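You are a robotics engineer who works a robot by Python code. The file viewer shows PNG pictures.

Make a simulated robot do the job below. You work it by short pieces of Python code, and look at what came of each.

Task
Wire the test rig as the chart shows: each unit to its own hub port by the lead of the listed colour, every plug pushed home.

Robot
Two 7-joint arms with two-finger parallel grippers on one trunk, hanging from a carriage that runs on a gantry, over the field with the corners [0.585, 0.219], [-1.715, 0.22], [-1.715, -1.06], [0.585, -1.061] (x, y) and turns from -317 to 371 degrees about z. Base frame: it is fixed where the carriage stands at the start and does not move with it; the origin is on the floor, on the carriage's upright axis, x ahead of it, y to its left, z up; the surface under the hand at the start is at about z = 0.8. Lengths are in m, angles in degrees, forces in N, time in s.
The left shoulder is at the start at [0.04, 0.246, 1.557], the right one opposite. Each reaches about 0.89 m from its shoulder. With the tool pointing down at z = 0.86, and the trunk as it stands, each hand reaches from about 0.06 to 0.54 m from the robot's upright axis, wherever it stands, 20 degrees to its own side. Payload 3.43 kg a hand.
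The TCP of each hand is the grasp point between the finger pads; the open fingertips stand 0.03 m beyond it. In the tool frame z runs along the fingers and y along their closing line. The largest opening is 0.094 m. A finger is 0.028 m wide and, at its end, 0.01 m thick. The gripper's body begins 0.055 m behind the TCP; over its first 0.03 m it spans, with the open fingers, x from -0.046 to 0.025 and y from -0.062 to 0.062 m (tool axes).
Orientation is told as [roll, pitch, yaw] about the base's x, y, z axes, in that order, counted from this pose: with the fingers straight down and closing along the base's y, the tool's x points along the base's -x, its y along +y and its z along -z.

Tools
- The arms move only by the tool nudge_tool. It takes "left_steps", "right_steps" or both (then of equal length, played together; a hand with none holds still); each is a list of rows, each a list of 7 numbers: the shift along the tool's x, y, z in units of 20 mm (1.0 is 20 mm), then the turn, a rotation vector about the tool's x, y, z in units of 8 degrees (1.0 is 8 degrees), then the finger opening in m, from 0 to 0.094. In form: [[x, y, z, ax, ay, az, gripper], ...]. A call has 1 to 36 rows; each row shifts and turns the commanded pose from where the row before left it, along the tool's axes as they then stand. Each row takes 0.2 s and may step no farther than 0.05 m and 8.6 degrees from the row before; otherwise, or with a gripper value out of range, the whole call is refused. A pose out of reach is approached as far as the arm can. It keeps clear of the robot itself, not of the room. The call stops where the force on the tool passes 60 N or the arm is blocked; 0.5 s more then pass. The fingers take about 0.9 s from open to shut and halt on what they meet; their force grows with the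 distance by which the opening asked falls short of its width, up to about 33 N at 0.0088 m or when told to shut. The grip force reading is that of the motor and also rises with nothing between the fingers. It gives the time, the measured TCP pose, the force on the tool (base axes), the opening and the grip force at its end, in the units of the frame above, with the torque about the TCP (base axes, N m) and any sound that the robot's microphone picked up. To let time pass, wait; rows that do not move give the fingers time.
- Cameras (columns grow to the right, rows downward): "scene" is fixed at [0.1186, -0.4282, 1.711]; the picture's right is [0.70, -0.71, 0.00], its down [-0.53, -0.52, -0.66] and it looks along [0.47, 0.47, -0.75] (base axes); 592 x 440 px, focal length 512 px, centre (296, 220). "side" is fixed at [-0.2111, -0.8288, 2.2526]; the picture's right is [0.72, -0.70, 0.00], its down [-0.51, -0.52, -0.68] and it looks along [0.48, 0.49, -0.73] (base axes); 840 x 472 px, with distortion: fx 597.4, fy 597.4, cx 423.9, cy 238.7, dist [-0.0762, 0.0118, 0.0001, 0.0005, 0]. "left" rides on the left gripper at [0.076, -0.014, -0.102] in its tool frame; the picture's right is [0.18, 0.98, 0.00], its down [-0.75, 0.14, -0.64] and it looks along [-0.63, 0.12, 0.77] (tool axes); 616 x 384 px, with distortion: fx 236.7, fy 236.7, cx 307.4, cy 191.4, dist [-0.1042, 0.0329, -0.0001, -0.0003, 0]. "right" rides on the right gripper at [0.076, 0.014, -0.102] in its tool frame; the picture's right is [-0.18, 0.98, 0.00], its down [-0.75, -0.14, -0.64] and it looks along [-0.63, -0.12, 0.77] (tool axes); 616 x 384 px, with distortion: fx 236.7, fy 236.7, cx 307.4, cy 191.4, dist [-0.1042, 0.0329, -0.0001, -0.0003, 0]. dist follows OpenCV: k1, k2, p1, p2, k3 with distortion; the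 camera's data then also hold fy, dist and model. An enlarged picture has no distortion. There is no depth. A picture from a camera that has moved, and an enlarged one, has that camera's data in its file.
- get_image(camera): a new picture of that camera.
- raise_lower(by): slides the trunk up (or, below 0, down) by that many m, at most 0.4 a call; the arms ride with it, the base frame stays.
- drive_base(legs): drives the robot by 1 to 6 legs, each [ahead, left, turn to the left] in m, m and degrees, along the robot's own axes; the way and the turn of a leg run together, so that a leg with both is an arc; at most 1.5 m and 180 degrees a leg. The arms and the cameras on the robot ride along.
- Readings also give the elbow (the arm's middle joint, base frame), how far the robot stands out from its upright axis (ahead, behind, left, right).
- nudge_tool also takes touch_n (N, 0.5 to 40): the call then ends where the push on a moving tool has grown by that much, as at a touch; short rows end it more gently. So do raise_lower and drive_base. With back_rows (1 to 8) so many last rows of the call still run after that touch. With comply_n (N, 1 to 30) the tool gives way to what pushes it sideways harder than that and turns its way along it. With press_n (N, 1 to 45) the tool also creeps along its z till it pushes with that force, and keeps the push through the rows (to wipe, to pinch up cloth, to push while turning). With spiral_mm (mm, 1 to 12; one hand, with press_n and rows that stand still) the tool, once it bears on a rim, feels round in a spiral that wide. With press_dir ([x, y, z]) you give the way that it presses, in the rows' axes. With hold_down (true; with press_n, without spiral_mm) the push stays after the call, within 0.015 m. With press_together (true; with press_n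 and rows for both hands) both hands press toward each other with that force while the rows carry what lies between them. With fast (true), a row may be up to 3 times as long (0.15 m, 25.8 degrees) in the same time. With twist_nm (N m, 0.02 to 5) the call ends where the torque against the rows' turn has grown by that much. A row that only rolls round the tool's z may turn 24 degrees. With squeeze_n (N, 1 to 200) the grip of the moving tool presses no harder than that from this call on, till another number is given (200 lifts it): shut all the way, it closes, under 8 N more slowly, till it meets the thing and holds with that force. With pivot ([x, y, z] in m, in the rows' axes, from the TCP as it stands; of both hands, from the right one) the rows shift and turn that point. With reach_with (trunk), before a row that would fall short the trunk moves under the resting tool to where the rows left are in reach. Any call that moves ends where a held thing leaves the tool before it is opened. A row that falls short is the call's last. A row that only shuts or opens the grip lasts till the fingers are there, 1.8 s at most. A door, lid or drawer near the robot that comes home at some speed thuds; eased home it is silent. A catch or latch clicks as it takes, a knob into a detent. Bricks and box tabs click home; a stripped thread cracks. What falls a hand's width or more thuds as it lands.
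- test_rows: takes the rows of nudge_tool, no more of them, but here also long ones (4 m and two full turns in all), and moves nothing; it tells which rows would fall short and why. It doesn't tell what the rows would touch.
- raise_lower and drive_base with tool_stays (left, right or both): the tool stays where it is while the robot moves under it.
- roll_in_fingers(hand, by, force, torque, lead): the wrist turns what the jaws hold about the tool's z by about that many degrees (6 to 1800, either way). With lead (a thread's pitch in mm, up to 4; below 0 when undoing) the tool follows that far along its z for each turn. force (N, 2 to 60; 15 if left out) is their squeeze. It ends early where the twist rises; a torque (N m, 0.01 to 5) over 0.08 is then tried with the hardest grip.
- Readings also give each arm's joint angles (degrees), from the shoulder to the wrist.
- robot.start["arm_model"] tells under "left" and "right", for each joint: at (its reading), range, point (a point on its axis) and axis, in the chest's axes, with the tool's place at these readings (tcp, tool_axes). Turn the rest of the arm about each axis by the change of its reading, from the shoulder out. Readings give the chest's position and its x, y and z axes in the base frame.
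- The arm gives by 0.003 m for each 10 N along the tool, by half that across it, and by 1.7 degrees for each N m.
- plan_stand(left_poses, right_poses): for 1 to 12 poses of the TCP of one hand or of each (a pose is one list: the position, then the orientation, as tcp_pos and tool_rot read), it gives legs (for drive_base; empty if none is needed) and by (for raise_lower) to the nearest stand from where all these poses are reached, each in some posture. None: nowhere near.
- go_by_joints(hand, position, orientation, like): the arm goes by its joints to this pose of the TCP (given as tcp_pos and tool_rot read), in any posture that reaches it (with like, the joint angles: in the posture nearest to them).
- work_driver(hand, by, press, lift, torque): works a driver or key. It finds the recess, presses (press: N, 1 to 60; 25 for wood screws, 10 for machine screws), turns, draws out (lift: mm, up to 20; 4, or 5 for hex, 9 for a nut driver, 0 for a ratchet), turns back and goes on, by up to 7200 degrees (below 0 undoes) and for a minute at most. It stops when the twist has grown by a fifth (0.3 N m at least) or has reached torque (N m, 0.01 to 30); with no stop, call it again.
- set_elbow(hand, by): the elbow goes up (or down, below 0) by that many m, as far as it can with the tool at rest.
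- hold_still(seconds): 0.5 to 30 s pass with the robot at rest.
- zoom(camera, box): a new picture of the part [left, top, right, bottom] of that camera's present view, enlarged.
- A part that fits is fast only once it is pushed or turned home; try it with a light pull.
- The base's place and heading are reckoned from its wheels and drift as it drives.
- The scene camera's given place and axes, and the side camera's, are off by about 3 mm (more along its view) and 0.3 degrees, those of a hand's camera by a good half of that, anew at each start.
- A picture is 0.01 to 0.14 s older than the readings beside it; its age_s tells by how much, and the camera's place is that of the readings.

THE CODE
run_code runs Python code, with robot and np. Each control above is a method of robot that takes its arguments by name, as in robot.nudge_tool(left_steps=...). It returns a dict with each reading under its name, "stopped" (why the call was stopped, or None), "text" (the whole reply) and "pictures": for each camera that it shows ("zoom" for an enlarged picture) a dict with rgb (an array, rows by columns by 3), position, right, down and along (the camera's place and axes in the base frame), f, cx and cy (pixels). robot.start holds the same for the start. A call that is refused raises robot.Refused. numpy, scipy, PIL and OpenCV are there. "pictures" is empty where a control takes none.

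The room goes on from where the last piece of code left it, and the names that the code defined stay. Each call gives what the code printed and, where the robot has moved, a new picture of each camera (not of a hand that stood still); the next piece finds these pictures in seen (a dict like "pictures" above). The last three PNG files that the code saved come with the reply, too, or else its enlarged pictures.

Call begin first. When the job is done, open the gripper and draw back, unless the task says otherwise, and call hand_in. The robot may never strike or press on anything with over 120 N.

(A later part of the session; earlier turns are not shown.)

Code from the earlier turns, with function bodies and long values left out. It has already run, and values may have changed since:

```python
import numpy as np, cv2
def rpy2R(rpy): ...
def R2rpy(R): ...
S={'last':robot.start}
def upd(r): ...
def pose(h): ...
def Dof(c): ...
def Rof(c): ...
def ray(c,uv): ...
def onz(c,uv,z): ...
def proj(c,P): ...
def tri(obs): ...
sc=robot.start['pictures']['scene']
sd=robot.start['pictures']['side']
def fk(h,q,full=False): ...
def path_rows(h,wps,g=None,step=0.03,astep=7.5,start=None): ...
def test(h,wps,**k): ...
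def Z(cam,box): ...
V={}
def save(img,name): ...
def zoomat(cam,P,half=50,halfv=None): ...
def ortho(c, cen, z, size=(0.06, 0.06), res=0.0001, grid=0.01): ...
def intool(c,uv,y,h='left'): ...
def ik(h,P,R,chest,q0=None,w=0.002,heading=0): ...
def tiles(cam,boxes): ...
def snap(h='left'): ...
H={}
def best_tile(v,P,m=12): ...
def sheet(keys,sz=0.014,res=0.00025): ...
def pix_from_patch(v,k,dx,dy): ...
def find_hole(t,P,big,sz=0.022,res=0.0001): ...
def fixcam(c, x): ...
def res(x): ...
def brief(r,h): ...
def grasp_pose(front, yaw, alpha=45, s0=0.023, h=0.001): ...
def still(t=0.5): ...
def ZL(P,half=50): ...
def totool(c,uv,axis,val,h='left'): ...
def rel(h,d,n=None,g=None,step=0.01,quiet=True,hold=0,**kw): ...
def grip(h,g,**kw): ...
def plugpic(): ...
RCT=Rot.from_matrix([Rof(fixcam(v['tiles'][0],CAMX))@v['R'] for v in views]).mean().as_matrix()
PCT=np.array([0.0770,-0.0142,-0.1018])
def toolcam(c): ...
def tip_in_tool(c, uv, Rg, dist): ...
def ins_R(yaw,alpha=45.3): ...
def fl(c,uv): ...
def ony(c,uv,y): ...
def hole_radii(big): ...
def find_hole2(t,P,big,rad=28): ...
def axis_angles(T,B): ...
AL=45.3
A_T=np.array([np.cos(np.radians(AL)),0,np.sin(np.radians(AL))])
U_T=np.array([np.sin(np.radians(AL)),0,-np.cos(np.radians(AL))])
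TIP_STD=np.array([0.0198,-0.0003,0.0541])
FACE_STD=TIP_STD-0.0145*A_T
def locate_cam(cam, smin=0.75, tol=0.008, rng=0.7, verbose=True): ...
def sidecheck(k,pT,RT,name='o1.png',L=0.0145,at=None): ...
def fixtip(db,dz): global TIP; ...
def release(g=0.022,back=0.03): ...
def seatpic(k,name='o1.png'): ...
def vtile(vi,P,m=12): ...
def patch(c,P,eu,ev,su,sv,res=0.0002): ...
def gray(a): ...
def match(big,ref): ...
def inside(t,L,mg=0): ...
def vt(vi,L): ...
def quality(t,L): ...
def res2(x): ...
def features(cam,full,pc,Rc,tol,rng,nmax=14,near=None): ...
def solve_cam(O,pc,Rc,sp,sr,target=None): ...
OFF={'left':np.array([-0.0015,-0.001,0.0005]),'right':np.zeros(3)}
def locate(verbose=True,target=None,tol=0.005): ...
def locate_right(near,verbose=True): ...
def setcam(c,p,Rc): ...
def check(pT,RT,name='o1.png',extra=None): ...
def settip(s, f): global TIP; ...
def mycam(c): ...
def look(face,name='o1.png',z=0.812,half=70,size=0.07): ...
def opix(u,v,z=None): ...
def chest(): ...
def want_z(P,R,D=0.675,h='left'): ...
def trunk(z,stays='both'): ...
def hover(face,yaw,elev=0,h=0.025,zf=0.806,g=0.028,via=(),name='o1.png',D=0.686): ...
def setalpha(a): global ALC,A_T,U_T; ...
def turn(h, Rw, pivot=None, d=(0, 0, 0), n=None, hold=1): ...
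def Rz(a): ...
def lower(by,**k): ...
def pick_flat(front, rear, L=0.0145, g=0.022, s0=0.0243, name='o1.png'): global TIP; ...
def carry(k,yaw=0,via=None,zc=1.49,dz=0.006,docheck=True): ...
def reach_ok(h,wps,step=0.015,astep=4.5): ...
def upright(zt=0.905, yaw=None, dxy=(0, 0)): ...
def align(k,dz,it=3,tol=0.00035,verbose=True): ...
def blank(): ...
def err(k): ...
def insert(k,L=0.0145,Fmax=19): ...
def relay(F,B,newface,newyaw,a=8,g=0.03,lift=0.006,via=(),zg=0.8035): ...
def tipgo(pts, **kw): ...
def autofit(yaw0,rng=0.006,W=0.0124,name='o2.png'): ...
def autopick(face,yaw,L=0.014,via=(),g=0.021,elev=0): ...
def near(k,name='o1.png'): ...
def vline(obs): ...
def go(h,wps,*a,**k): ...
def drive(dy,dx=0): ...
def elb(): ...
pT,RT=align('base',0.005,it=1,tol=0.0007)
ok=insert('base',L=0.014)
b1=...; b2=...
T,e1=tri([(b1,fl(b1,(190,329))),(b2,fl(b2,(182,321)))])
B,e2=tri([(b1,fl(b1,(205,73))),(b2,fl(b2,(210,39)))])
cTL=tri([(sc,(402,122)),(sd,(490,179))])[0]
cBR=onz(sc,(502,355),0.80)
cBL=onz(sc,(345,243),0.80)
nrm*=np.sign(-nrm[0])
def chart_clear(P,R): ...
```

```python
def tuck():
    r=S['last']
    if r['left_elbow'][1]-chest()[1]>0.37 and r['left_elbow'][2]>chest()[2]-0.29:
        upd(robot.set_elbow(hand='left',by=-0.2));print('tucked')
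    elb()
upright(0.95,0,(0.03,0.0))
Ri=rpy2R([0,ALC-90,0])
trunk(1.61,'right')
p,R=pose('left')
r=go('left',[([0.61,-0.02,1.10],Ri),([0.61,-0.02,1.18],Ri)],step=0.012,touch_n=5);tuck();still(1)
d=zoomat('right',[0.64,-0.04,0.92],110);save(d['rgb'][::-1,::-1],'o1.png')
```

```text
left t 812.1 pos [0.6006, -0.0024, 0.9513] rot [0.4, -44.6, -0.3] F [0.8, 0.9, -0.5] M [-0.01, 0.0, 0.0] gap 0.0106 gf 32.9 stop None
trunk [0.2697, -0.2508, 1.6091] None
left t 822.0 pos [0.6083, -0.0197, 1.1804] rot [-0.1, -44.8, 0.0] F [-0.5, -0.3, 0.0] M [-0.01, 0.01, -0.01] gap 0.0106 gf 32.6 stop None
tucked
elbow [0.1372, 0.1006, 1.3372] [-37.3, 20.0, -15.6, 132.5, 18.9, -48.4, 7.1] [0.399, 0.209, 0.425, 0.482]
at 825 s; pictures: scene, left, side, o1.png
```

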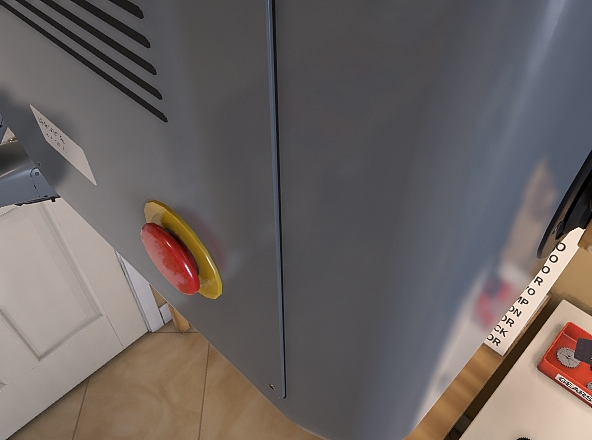

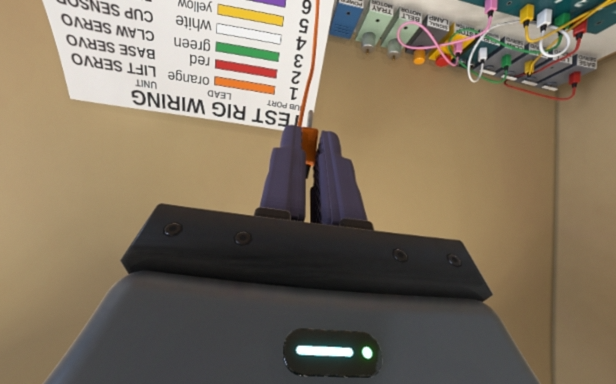

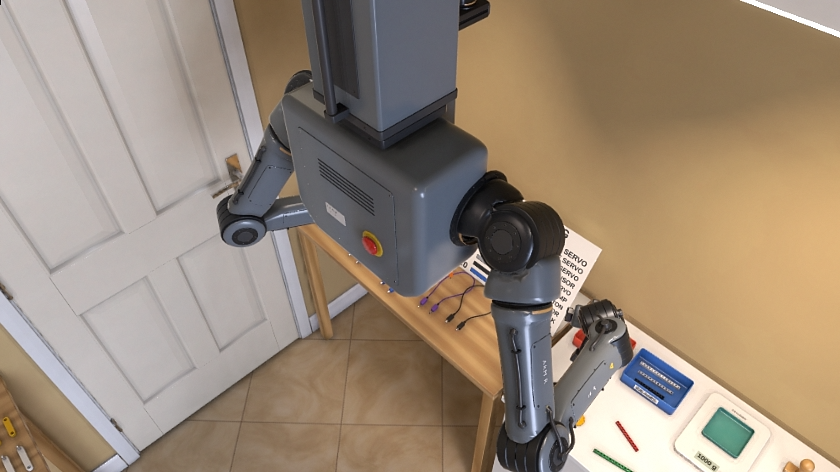

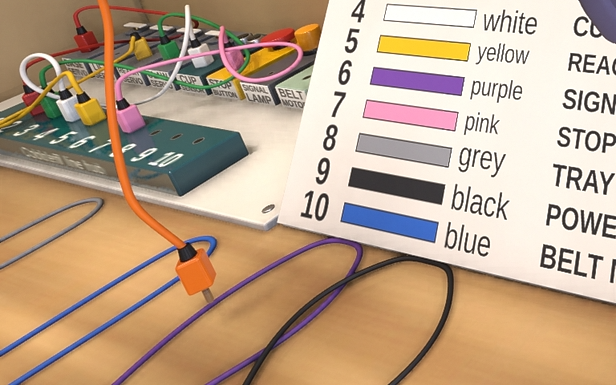

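```python
def safe_steps(pts,R):
    for P in pts:
        r=go('left',[(P,R)],step=0.01,quiet=True)
        if chest()[1]+r['stands out'][2]>0.56 or r['left_elbow'][1]>0.44: elb();raise RuntimeError('near wall')
    elb()
r=drive(0.25,-0.08)
p,R=pose('left');print(p)
safe_steps([[p[0],0.27,1.165],[p[0],0.31,1.15],[p[0],0.35,1.14],[p[0],0.38,1.135]],Ri)
safe_steps([[0.57,0.385,1.11],[0.61,0.39,1.07],[0.65,0.40,1.01],[0.68,0.41,0.98]],Ri)
r=upd(robot.drive_base(legs=[[float(0.269-chest()[0]),0,0]],tool_stays='left'));print(r['robot x, y, heading'],r['stopped']);elb()
trunk(1.52)
r=go('right',[([0.66,-0.08,1.07],[0,-50,70])],quiet=True);still()
pT,RT,ks=locate(tol=0.009)
r=tipgo([([0.755,0.44,0.90],-5),(H[1]+[0,0.004,0.03],-10),(H[1]+[0,0,0.008],-10)],step=0.01);elb()
pT,RT=align(1,0.005,it=1,tol=0.0007);check(pT,RT,extra=zoomat('right',[0.66,0.40,0.84],80)['rgb'][::-1,::-1])
```

```text
base [0.1896, -0.0035, 0.5] None
[0.5272 0.2302 1.1794]
elbow [0.0601, 0.4444, 1.3876] [-43.3, 35.3, 7.9, 120.0, -11.4, -31.1, 41.0] [0.399, 0.2, 0.521, 0.482]
Traceback (most recent call last):
  File "code85", line 9, in <module>
    safe_steps([[p[0],0.27,1.165],[p[0],0.31,1.15],[p[0],0.35,1.14],[p[0],0.38,1.135]],Ri)
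    ~~~~~~~~~~^^^^^^^^^^^^^^^^^^^^^^^^^^^^^^^^^^^^^^^^^^^^^^^^^^^^^^^^^^^^^^^^^^^^^^^^^^^^
  File "code85", line 5, in safe_steps
    if chest()[1]+r['stands out'][2]>0.56 or r['left_elbow'][1]>0.44: elb();raise RuntimeError('near wall')
                                                                            ^^^^^^^^^^^^^^^^^^^^^^^^^^^^^^^
RuntimeError: near wall
at 835 s; pictures: scene, right, left, side
```

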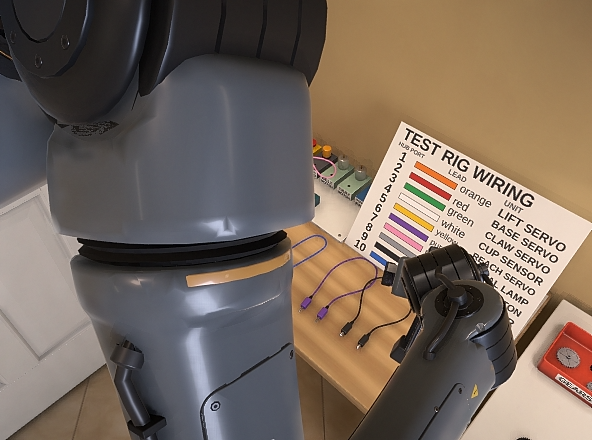

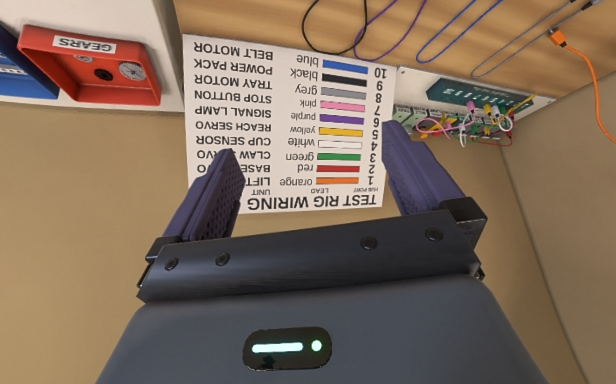

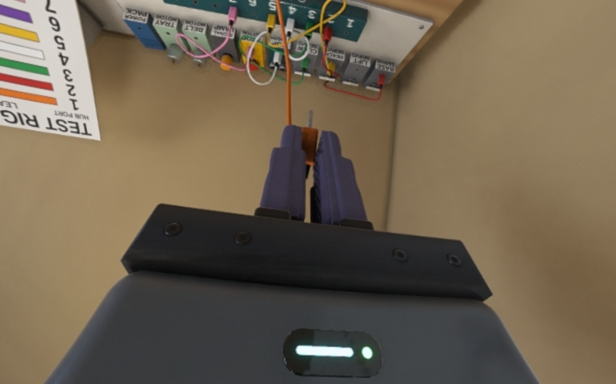

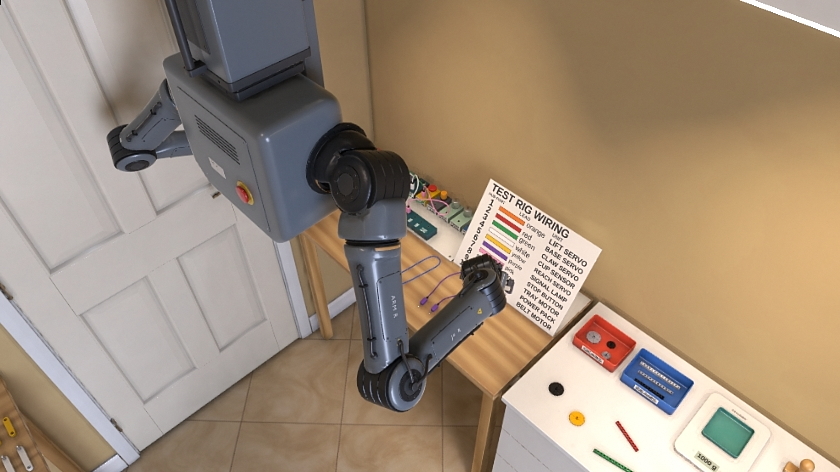

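```python
upd(robot.set_elbow(hand='left',by=-0.1));elb();print(pose('left')[0])
safe_steps([[0.535,0.38,1.135],[0.57,0.385,1.11],[0.61,0.39,1.07],[0.65,0.40,1.01],[0.68,0.41,0.98]],Ri)
r=upd(robot.drive_base(legs=[[float(0.268-chest()[0]),0,0]],tool_stays='left'));print(r['robot x, y, heading'],r['stopped']);elb()
trunk(1.52)
r=go('right',[([0.66,-0.08,1.07],[0,-50,70])],quiet=True);still()
pT,RT,ks=locate(tol=0.009)
r=tipgo([([0.755,0.44,0.90],-5),(H[1]+[0,0.004,0.03],-10),(H[1]+[0,0,0.008],-10)],step=0.01);elb()
pT,RT=align(1,0.005,it=1,tol=0.0007);check(pT,RT,extra=zoomat('right',[0.66,0.40,0.84],80)['rgb'][::-1,::-1])
```

```text
elbow [0.1036, 0.2013, 1.2952] [-25.2, -10.4, 40.2, 118.2, -48.5, -41.1, 11.3] [0.399, 0.16, 0.439, 0.482]
[0.5284 0.3793 1.1332]
elbow [0.26, 0.2715, 1.2712] [0.8, 2.0, 30.2, 67.4, -24.7, -26.3, -10.6] [0.527, 0.145, 0.457, 0.482]
[0.269, -0.0039, 0.7] None
elbow [0.271, 0.2506, 1.269] [-10.4, -1.6, 34.1, 78.9, -30.0, -25.6, -8.8] [0.447, 0.145, 0.456, 0.482]
trunk [0.2664, -0.0024, 1.5191] None
  marks ['n1', 'n3', 1, 'n4', 6] res 0.1 shift [-1.8 -1.6  1.1]
left t 856.6 pos [0.7315, 0.4433, 0.8937] rot [0.0, -44.7, -10.1] F [-0.2, 0.3, -0.1] M [0.02, -0.02, 0.0] gap 0.0106 gf 33.1 stop None
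elbow [0.3264, 0.3177, 1.1867] [-0.4, 9.7, 32.4, 63.7, -39.4, -23.7, -9.5] [0.502, 0.094, 0.522, 0.458]
  err [-0.63 -0.99  3.6 ] 10
  err [-0.07 -0.34  0.04] 10
  right marks 14 res 0.9 [-4.3 -3.1  0.1]
at 858 s; pictures: scene, right, left, side, o1.png
```

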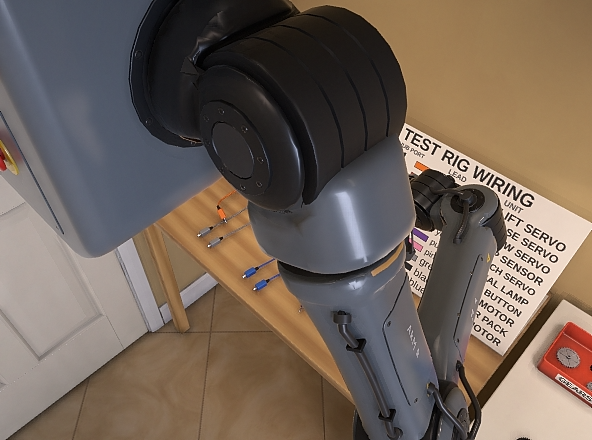

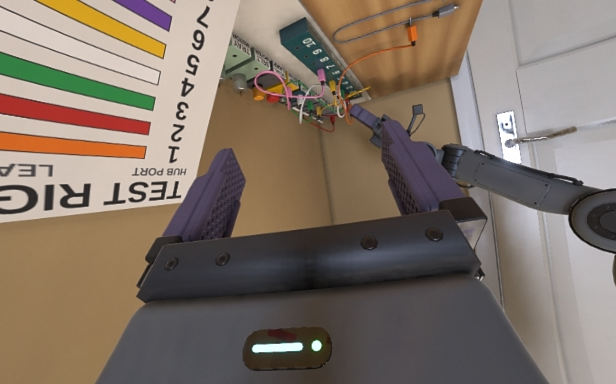

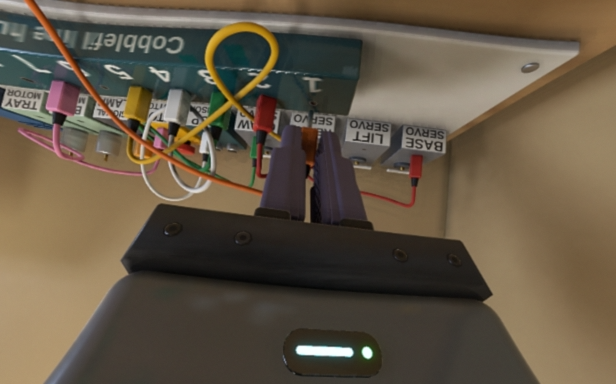

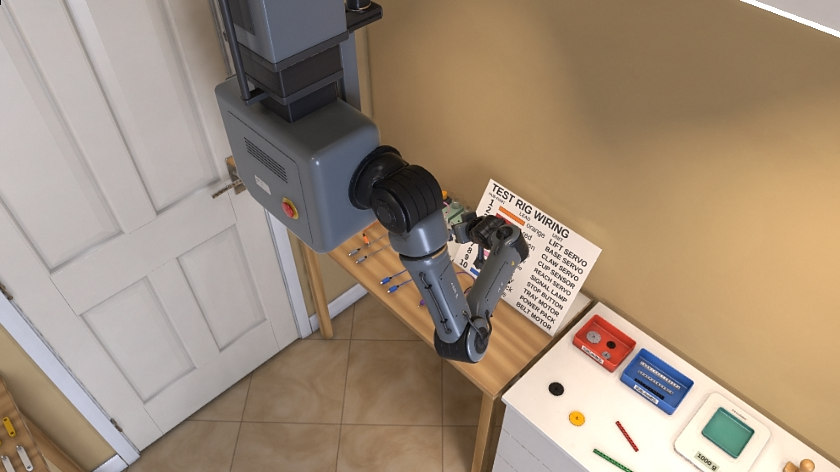

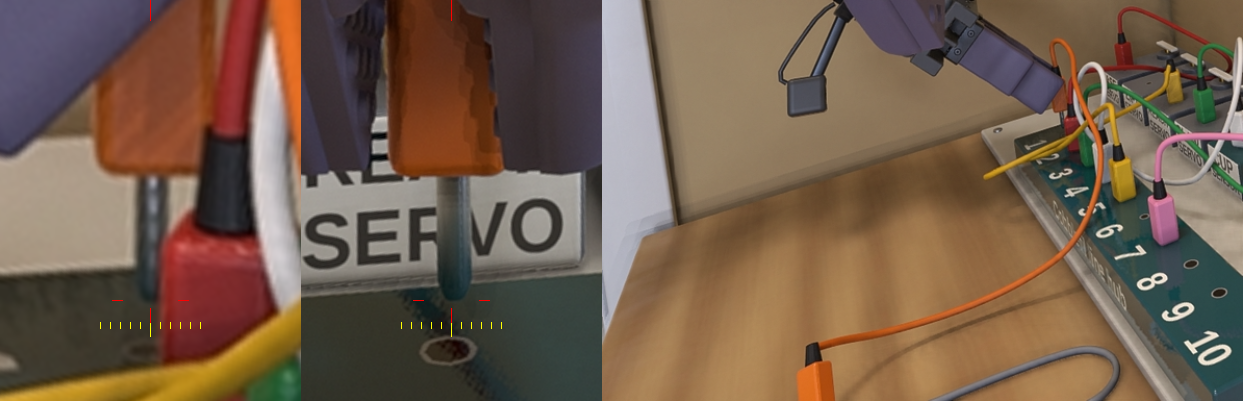

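```python
settip((151,301),(455,300))
ok=insert(1,L=0.014);print(ok)
if ok:
    release(0.018);seatpic(1)
    r=go('left',[(pose('left')[0]+[-0.02,0,0.06],[0,-42,-5]),([0.63,0.34,0.97],[0,-10,0]),([0.57,0.29,0.92],[0,0,20])],g=0.02,touch_n=8);grip('left',0.07);still();elb()
    c=look((0.57,0.285),name='o2.png',half=90,size=0.10)
else: near(1)
```

```text
tip change [-0.  -0.4  0. ] miss 0.07 TIP [ 0.0194 -0.0006  0.0538]
[[0.5, -0.1, 4.0], [-0.1, 0.2, 2.1, 0.9], [-0.1, 0.2, 1.1, -0.2], [-1.0, -0.5, -1.0, 0.6], [0.0, -0.2, -3.6, 1.7]]
6.2mm/3N 9.3mm/8N 11.7mm/8N 13.4mm/9N 14.2mm/14N 14.2mm/17N 14.3mm/24N end [  0.7  -0.3 -14.3] [-6.7, -6.6, 24.1] []
True
left t 894.0 pos [0.5699, 0.289, 0.9204] rot [0.4, -0.1, 20.3] F [-0.2, -0.3, 0.1] M [-0.01, -0.03, 0.01] gap 0.02 gf 0.1 stop None
left t 895.2 pos [0.5697, 0.2891, 0.9202] rot [0.4, -0.1, 20.3] F [0.1, -0.5, -0.4] M [-0.02, 0.01, -0.01] gap 0.0704 gf 0.1 stop None
elbow [0.2221, 0.2468, 1.19] [-19.1, -0.2, 10.3, 101.4, -20.6, -82.1, 30.3] [0.457, 0.105, 0.346, 0.458]
at 896 s; pictures: scene, left, side, o1.png, o2.png
```

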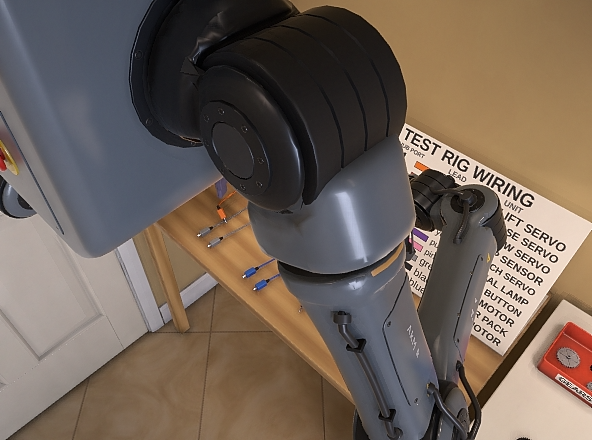

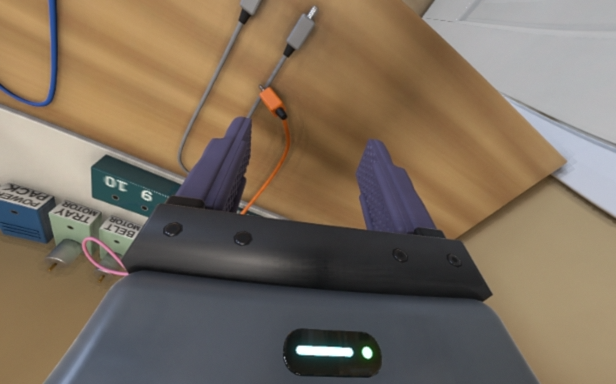

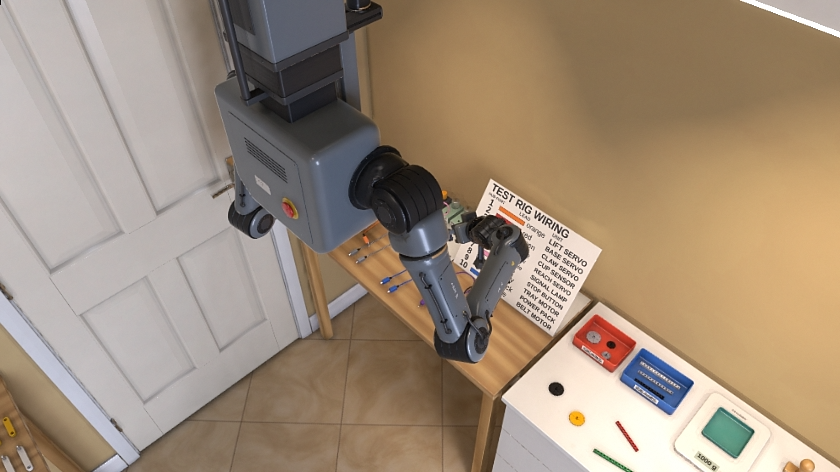

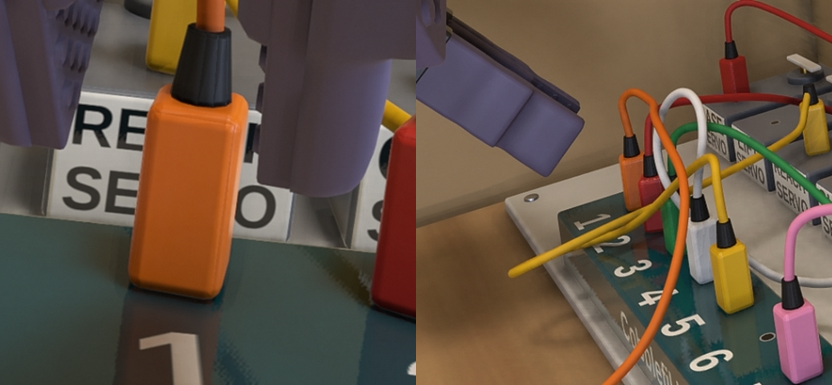

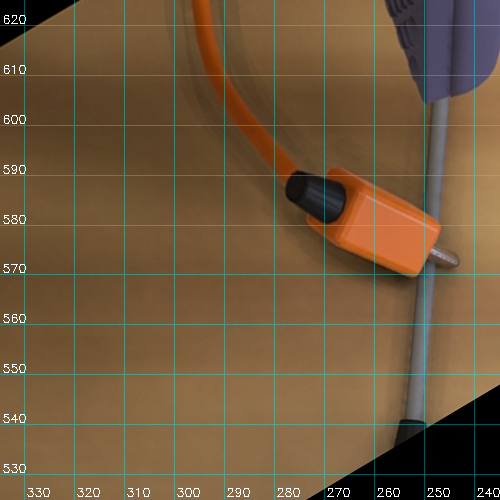

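```python
b1=mycam(zoomat('left',[0.578,0.26,0.815],50))
r=go('left',[([0.585,0.255,0.90],[0,-12,65])],g=0.06);still();elb()
b2=mycam(zoomat('left',[0.578,0.26,0.815],50))
pn,Rn=locate_right(H[7]);b3=setcam(zoomat('right',[0.578,0.26,0.815],50),pn-OFF['left'],Rn)
save(np.hstack([b[ 'rgb'][::-1,::-1][:,108:-108] for b in (b1,b2,b3)]),'o1.png')
```

```text
left t 897.6 pos [0.5844, 0.2564, 0.9004] rot [-0.2, -11.8, 64.9] F [-0.5, -0.5, 0.3] M [-0.02, 0.0, -0.02] gap 0.0604 gf 0.0 stop None
elbow [0.2362, 0.313, 1.1956] [-16.4, 13.3, -19.7, 97.1, 21.3, -75.3, 66.3] [0.457, 0.097, 0.384, 0.458]
  right marks 14 res 0.8 [-4.1 -3.3  0.1]
at 898 s; pictures: scene, left, side, o1.png
```

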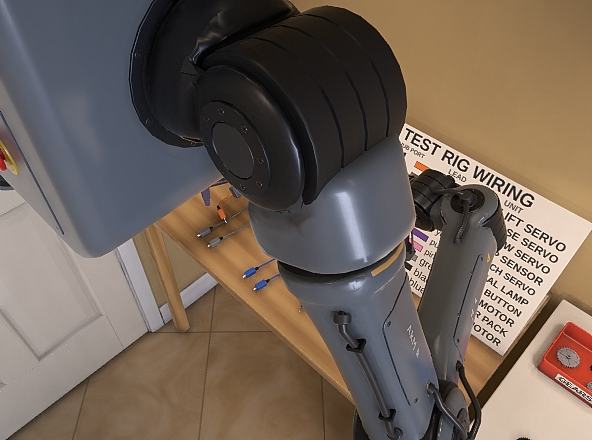

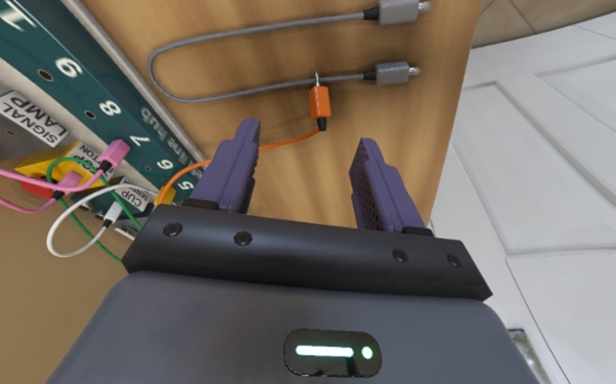

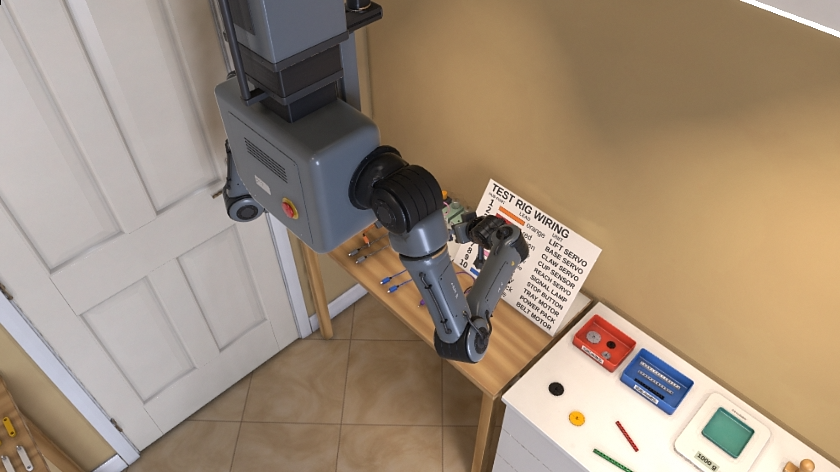

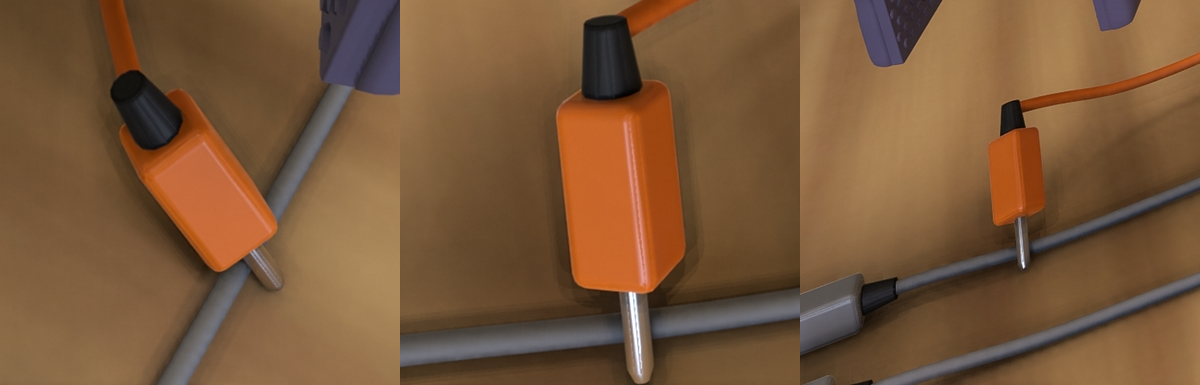

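```python
def f2(c,u,v): return fl(c,(u+108,v))
T,e1=tri([(b1,f2(b1,276,289)),(b2,f2(b2,241,381)),(b3,f2(b3,225,267))]);B,e2=tri([(b1,f2(b1,124,85)),(b2,f2(b2,205,21)),(b3,f2(b3,211,102))])
print(T,e1,B,e2,np.linalg.norm(B-T),axis_angles(T,B))
c1,e3=tri([(b1,f2(b1,147,180)),(b2,f2(b2,160,112)),(b3,f2(b3,191,144))]);c2,e4=tri([(b1,f2(b1,199,138)),(b2,f2(b2,231,111)),(b3,f2(b3,215,134))])
c3,_=tri([(b1,f2(b1,219,268)),(b2,f2(b2,177,284))]);c4,_=tri([(b1,f2(b1,274,224)),(b2,f2(b2,244,288))])
a=(T-B)/np.linalg.norm(T-B);w=(c1-c2)+(c3-c4);print(c1-c2,c3-c4,e3,e4);w-=a*(w@a);w/=np.linalg.norm(w)
setalpha(AL)
def frameR(a,w):
    u=np.cross(w,a);ut=np.cross([0,1,0],A_T)
    return np.c_[a,w,u]@np.c_[A_T,[0,1,0],ut].T
R=frameR(a,w);print(R2rpy(R),np.linalg.det(R),R@U_T);Pg=T-R@TIP_STD;print(Pg)
for cx in (-0.011,0.017):
    for cy in (-0.025,0.025): print((Pg+R@[cx,cy,0.03]).round(3))
blank()
```

```text
[0.5775 0.2431 0.7994] [0.001471437682105698, 0.0011172226966097622, 0.0010399295592653762] [0.5794 0.273  0.835 ] [0.0010160703870277735, 0.0008769359631842925, 0.0008012555994557552] 0.04650985121835805 (np.float64(86.39514206511033), np.float64(49.89263028864744))
[-0.0079  0.0039 -0.0025] [-0.008   0.0046 -0.0044] [0.0013814268733493434, 0.0006610847182632821, 0.0010553399617207163] [0.0012518301574867751, 0.00104942757395428, 0.0004913007246749994]
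[-19.8833  -8.4794  64.3551] 1.0 [-0.5621 -0.6182  0.5494]
[0.5659 0.2621 0.8525]
[0.602 0.26  0.835]
[0.561 0.283 0.818]
[0.59  0.235 0.831]
[0.549 0.258 0.814]
at 898 s; pictures: o1.png
```

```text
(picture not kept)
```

```python
r=go('left',[(Pg-R[:,2]*0.035,R)],g=0.032,step=0.012,astep=4)
r=go('left',[(Pg-R[:,2]*0.012,R)],step=0.005,touch_n=3);still()
c=mycam(plugpic());im=c['rgb'].copy()
for Q in (T,B): cv2.circle(im,tuple(int(v) for v in proj(c,Q)),3,(0,255,255),1)
pn,Rn=locate_right(H[7],False);b3=setcam(zoomat('right',[0.578,0.26,0.82],50),pn-OFF['left'],Rn)
save(np.hstack([im[::-1,::-1],b3['rgb'][::-1,::-1]]),'o1.png');b4=c
```

```text
left t 899.7 pos [0.5529, 0.2623, 0.8825] rot [-19.7, -8.6, 64.4] F [-0.3, 0.0, 0.5] M [0.01, -0.02, 0.01] gap 0.0325 gf 0.1 stop None
left t 901.2 pos [0.5628, 0.2629, 0.8654] rot [-20.3, -8.5, 64.4] F [-0.3, -0.3, 0.3] M [-0.02, -0.03, -0.03] gap 0.0325 gf 0.0 stop None
at 902 s; pictures: scene, left, side, o1.png
```

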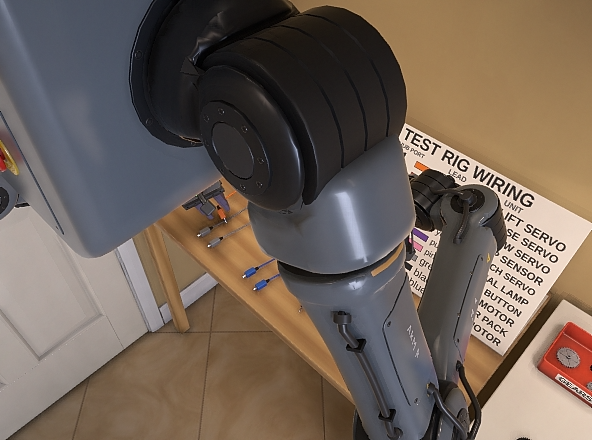

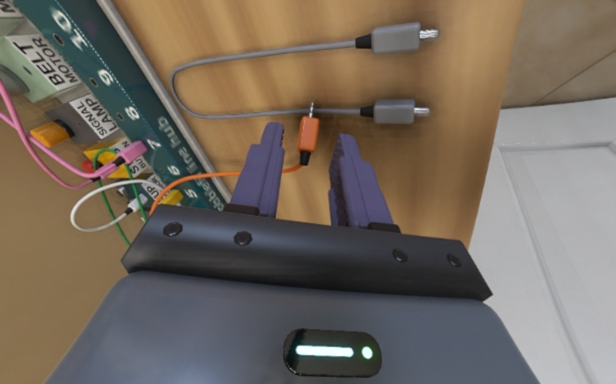

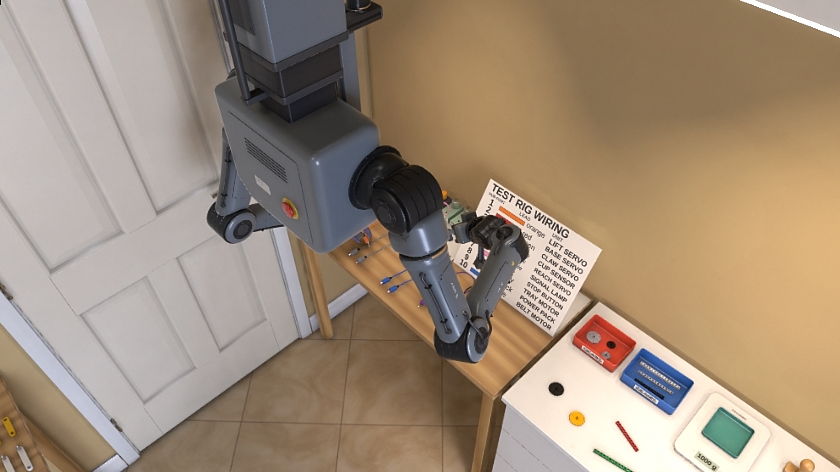

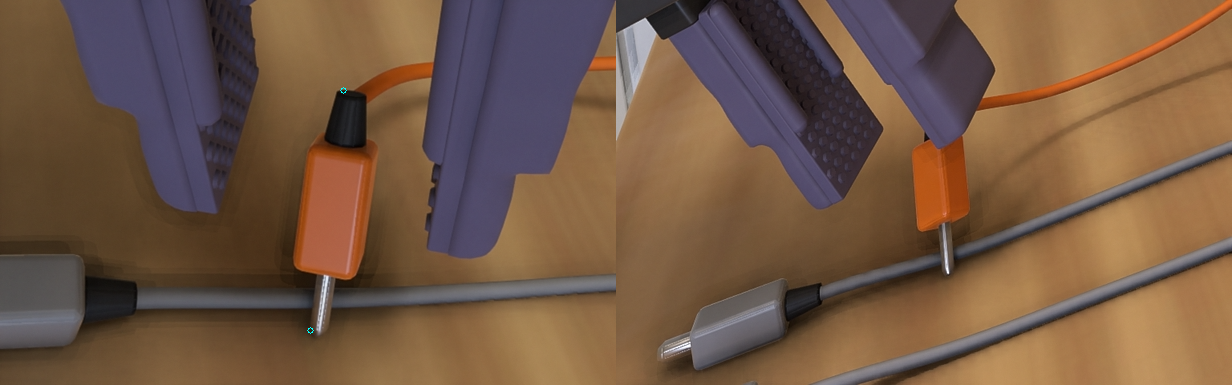

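```python
p,Rn_=pose('left');c=b4;Rm=Rof(c).T@RCT;pm=c['position']-Rm@PCT
o,dd=ray(c,fl(c,(317,335)));Tm=o+dd*((T-o)@dd)
d=Tm-(pm+Rm@TIP_STD)+Rm[:,2]*0.0005;print(d,Rm.T@d)
r=rel('left',d,step=0.003,touch_n=3,hold=1)
r=grip('left',0.0);still();TIP=TIP_STD.copy()
V['p0']=plugpic();im=V['p0']['rgb'].copy();cv2.circle(im,tuple(int(round(v)) for v in proj(toolcam(V['p0']),TIP)),3,(0,255,255),1);save(im[::-1,::-1][:,150:-150],'o2.png')
if 0.009<r['left_finger_gap']<0.0135:
    rel('left',[0,0.004,0.04],step=0.008)
    r=go('left',[([0.62,0.30,0.93],[0,-25,30]),([0.66,0.33,0.94],rpy2R([0,ALC-90,0]))],step=0.012,astep=4)
    r=tipgo([([0.70,0.40,0.92],0),([0.76,0.47,0.92],0),([0.80,0.488,0.89],2)]);elb()
    still();pT,RT,ks=locate();check(pT,RT,extra=zoomat('right',[0.78,0.42,0.86],70)['rgb'][::-1,::-1])
```

```text
[ 0.0043 -0.0006 -0.0132] [0.0007 0.0007 0.0139]
left t 904.4 pos [0.5673, 0.2606, 0.8516] rot [-20.3, -8.5, 64.4] F [0.9, -0.1, 0.1] M [-0.02, -0.01, 0.0] gap 0.011 gf 33.1 stop None
left t 910.7 pos [0.6594, 0.3312, 0.9424] rot [-0.1, -44.7, 0.0] F [-0.5, -0.3, -0.2] M [-0.01, 0.03, 0.02] gap 0.011 gf 33.2 stop None
left t 920.2 pos [0.7789, 0.4912, 0.9411] rot [0.3, -44.3, 1.7] F [0.4, -0.5, 0.4] M [-0.02, -0.03, -0.04] gap 0.0109 gf 32.9 stop None
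elbow [0.3361, 0.4585, 1.2593] [0.7, 40.9, -15.0, 69.5, -16.0, -14.5, 45.2] [0.547, 0.094, 0.558, 0.458]
  marks ['Llift', 'lift', 'Lbase', 'Lreach'] res 0.2 shift [-2.4 -1.6  0.2]
  right marks 14 res 0.9 [-4.3 -3.3  0.2]
at 921 s; pictures: scene, left, side, o2.png, o1.png
```

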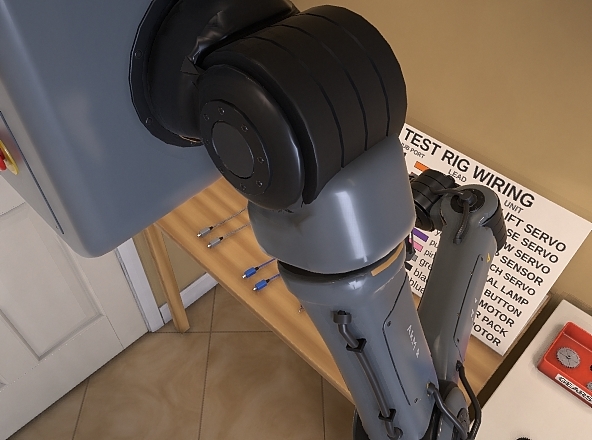

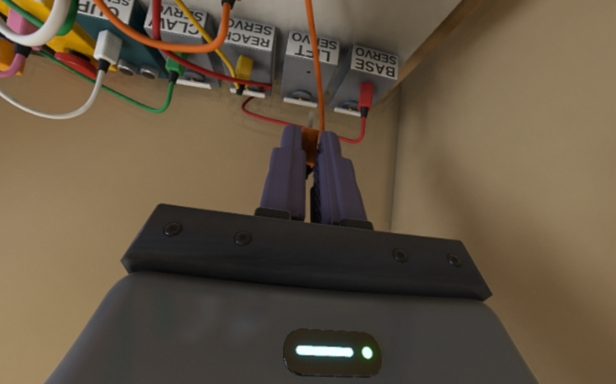

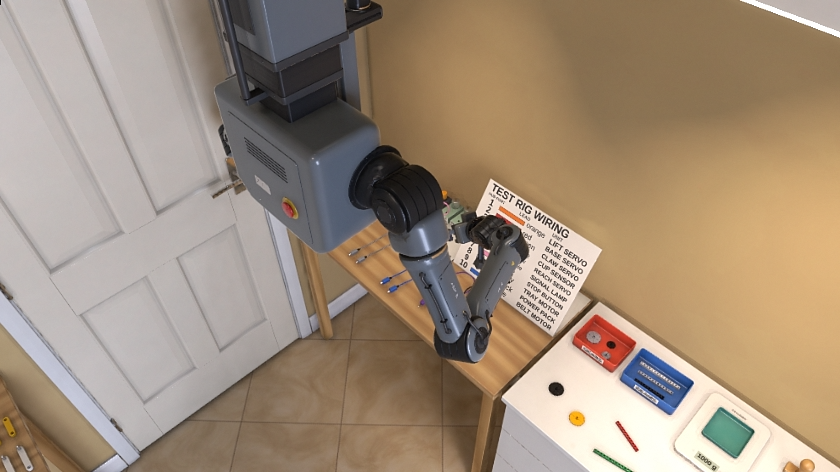

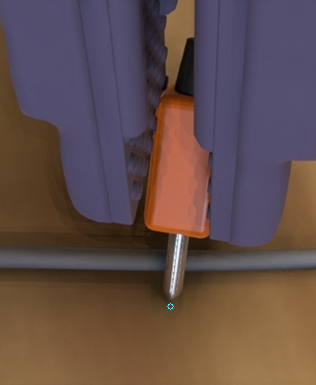

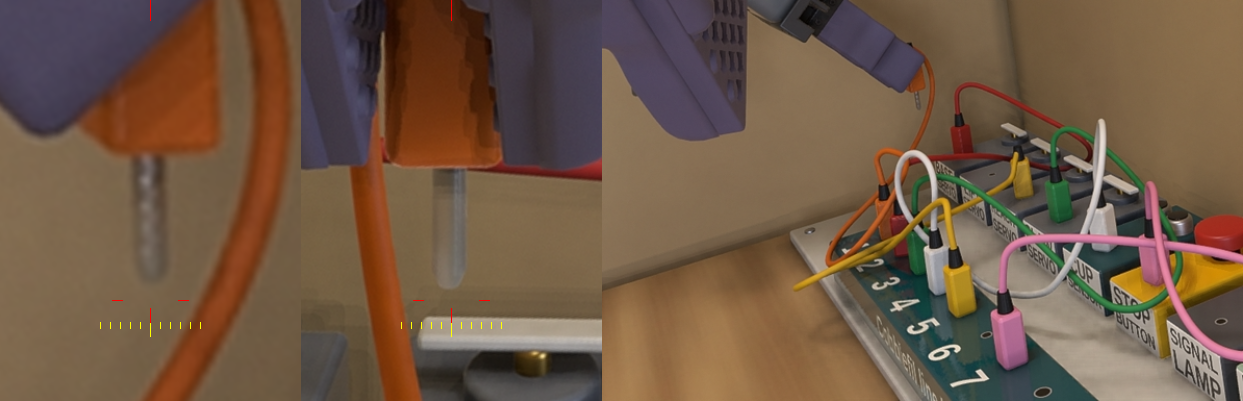

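```python
settip((150,284),(450,290))
upd(robot.set_elbow(hand='left',by=-0.05));elb()
r=tipgo([(H['lift']+[0.005,0.012,0.045],5),(H['lift']+[0.008,0.014,0.010],5),(H['lift']+[0,0,0.007],3)],step=0.008);elb()
pT,RT=align('lift',0.005,it=1,tol=0.0007);near('lift')
```

```text
tip change [-0.1  0.1  1.3] miss 0.53 TIP [ 0.0189 -0.0002  0.0531]
elbow [0.3276, 0.3931, 1.2156] [-1.0, 25.3, 9.7, 68.7, -24.6, -21.2, 21.8] [0.547, 0.094, 0.545, 0.458]
left t 926.6 pos [0.8223, 0.4871, 0.8886] rot [-0.5, -44.7, 3.2] F [0.6, 0.9, -0.1] M [-0.03, 0.02, 0.0] gap 0.0109 gf 33.5 stop None
elbow [0.4066, 0.3786, 1.225] [14.4, 23.2, 3.5, 42.9, -20.8, -11.1, 14.9] [0.592, 0.094, 0.532, 0.458]
  err [-0.52 -2.28  1.12] 5
  err [-0.39 -0.3   0.94] 4
at 928 s; pictures: scene, left, side, o1.png
```

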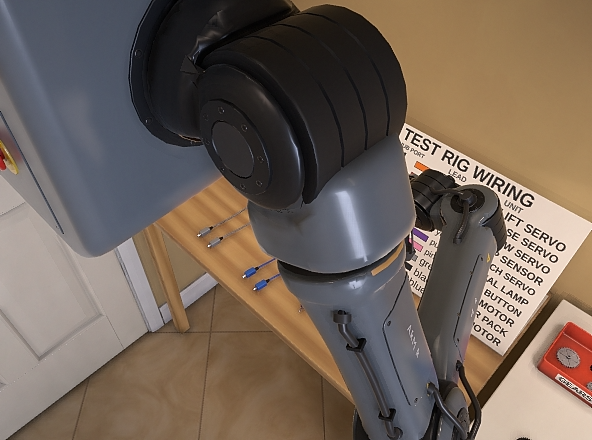

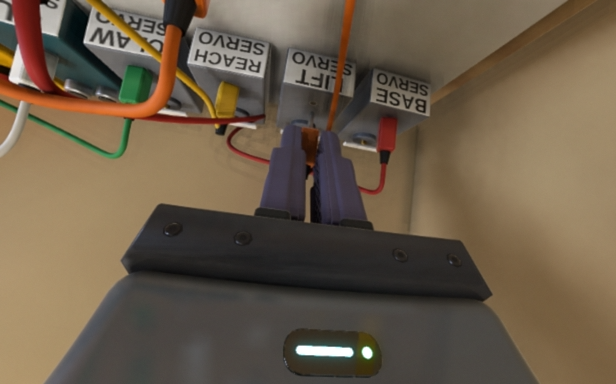

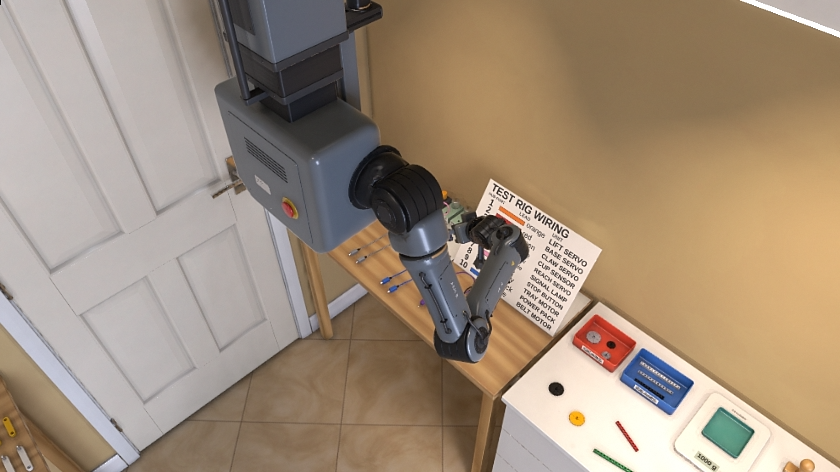

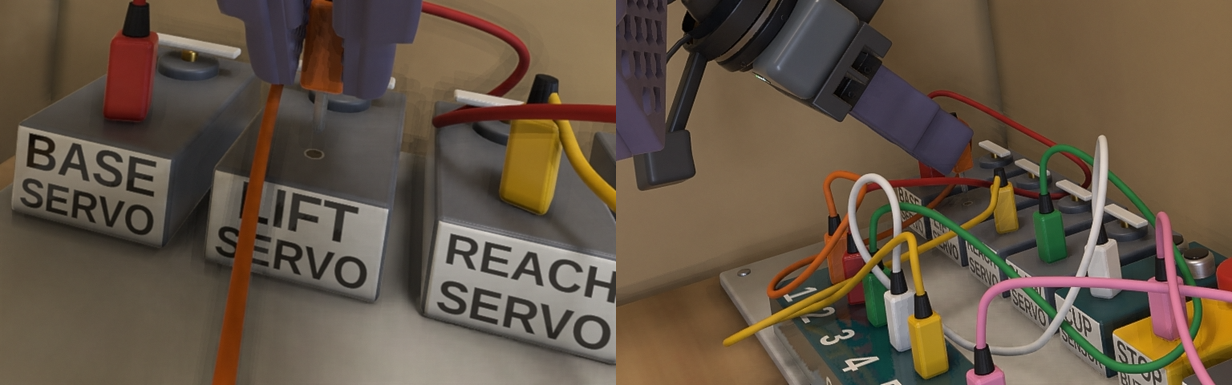

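```python
ok=insert('lift',L=0.014);print(ok)
a=Z('left',[260,85,363,149]);save(a['rgb'][::-1,::-1],'o2.png')
if ok:
    release(0.02);seatpic('lift')
```

```text
[[-0.2, -0.6, 3.1], [0.1, 0.2, 1.6, -0.6], [0.3, 0.1, -0.3, 0.0], [0.0, 0.2, -2.2, -0.3], [0.1, -0.1, -3.2, 1.0]]
  marks ['Lbase', 'Lreach'] res 0.0 shift [-1.9 -1.5  0.5]
  marks ['Lbase', 'Lreach'] res 0.0 shift [-2.2 -1.   0.7]
  marks ['Lbase', 'Lreach'] res 0.1 shift [-1.8 -1.2  0.3]
  marks ['Lbase', 'Lreach'] res 0.1 shift [-1.5 -1.5  0.9]
  marks ['Lbase', 'Lreach'] res 0.1 shift [-1.6 -1.5  0.9]
  marks ['Lbase', 'Lreach'] res 0.1 shift [-2.3 -1.9  0.7]
7.1mm/3N 9.2mm/8N 13.9mm/9N 14.1mm/15N 14.1mm/19N 14.3mm/23N end [  1.1   0.  -14.3] [-6.5, -5.6, 22.6] []
True
at 951 s; pictures: scene, left, side, o2.png, o1.png
```

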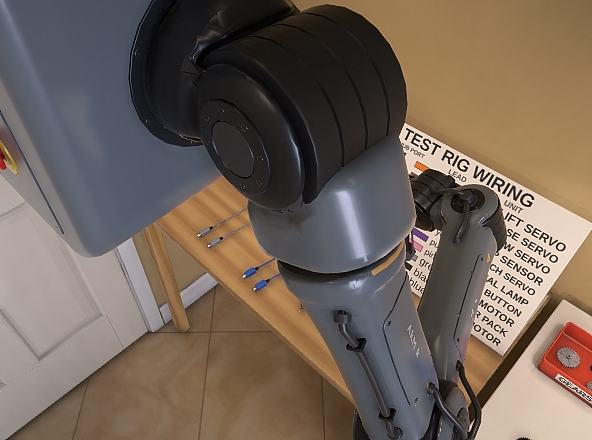

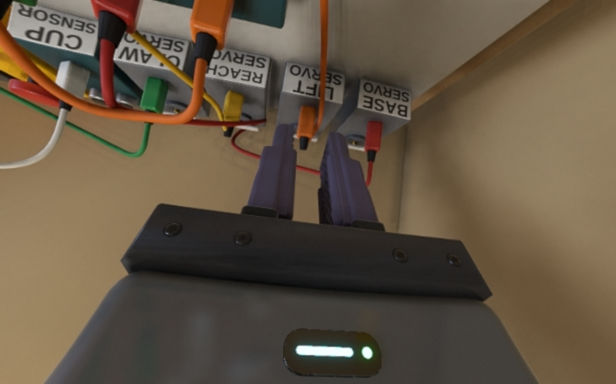

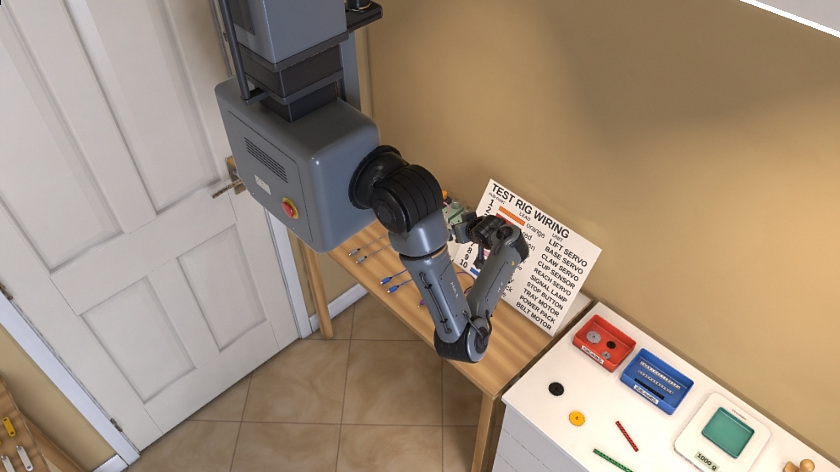

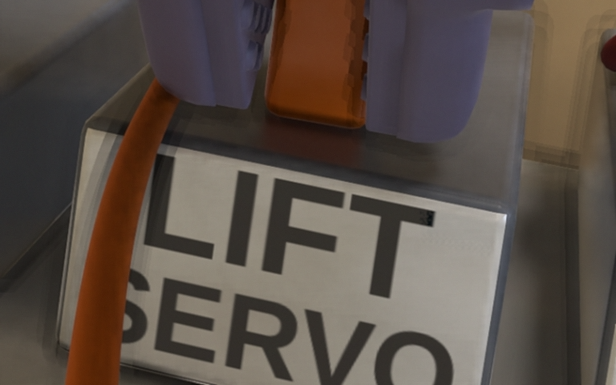

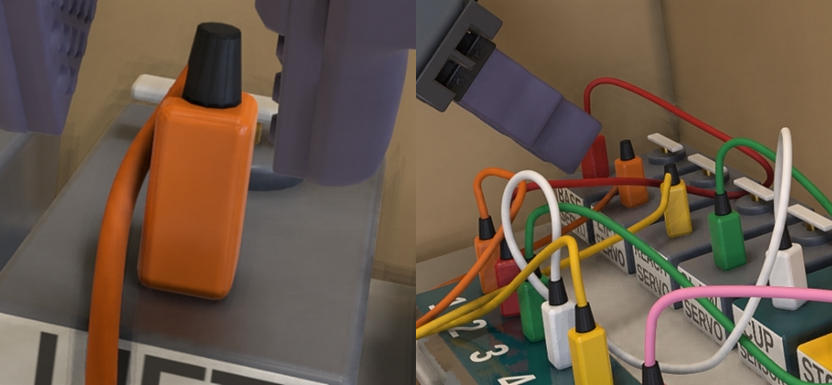

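```python
r=go('left',[(pose('left')[0]+[-0.005,-0.003,0.08],[0,-45,5]),([0.72,0.40,1.0],[0,-25,5]),([0.62,0.22,0.99],[0,-10,0])],g=0.02,touch_n=8);elb()
r=go('right',[([0.62,-0.28,1.10],[0,-35,25])],quiet=True)
r=drive(-0.25)
c=hover((0.548,-0.1455),4,h=0.025,g=0.028,via=[([0.58,-0.13,0.90],[0,10,3])])
try: F,B=autofit(4,name='o1.png')
except RuntimeError as ex: print(ex)
```

```text
left t 967.9 pos [0.6204, 0.2201, 0.9898] rot [-0.4, -10.3, 0.0] F [-0.1, 1.0, 0.5] M [0.03, 0.02, 0.01] gap 0.0201 gf 0.0 stop None
elbow [0.2496, 0.2783, 1.1862] [-14.3, 5.6, 1.5, 109.3, -49.7, -81.8, 49.8] [0.457, 0.094, 0.338, 0.458]
base [0.2692, -0.2538, 0.4] None
left t 974.7 pos [0.586, -0.1439, 0.8565] rot [0.1, 45.1, 4.0] F [0.5, 0.7, 0.4] M [-0.02, -0.01, 0.01] gap 0.0276 gf 0.1 stop None
[22.0, -9.0, 3.2, 30.3, -29.1, -98.3, 38.3] [0.4622, -0.0568, 1.2174] [0.2701, -0.2547, 1.5189]
fit [3.3 3.  5.  1.4] yaw 3.0 [ 0.5465 -0.1449  0.812 ]
at 975 s; pictures: scene, right, left, side, o1.png
```

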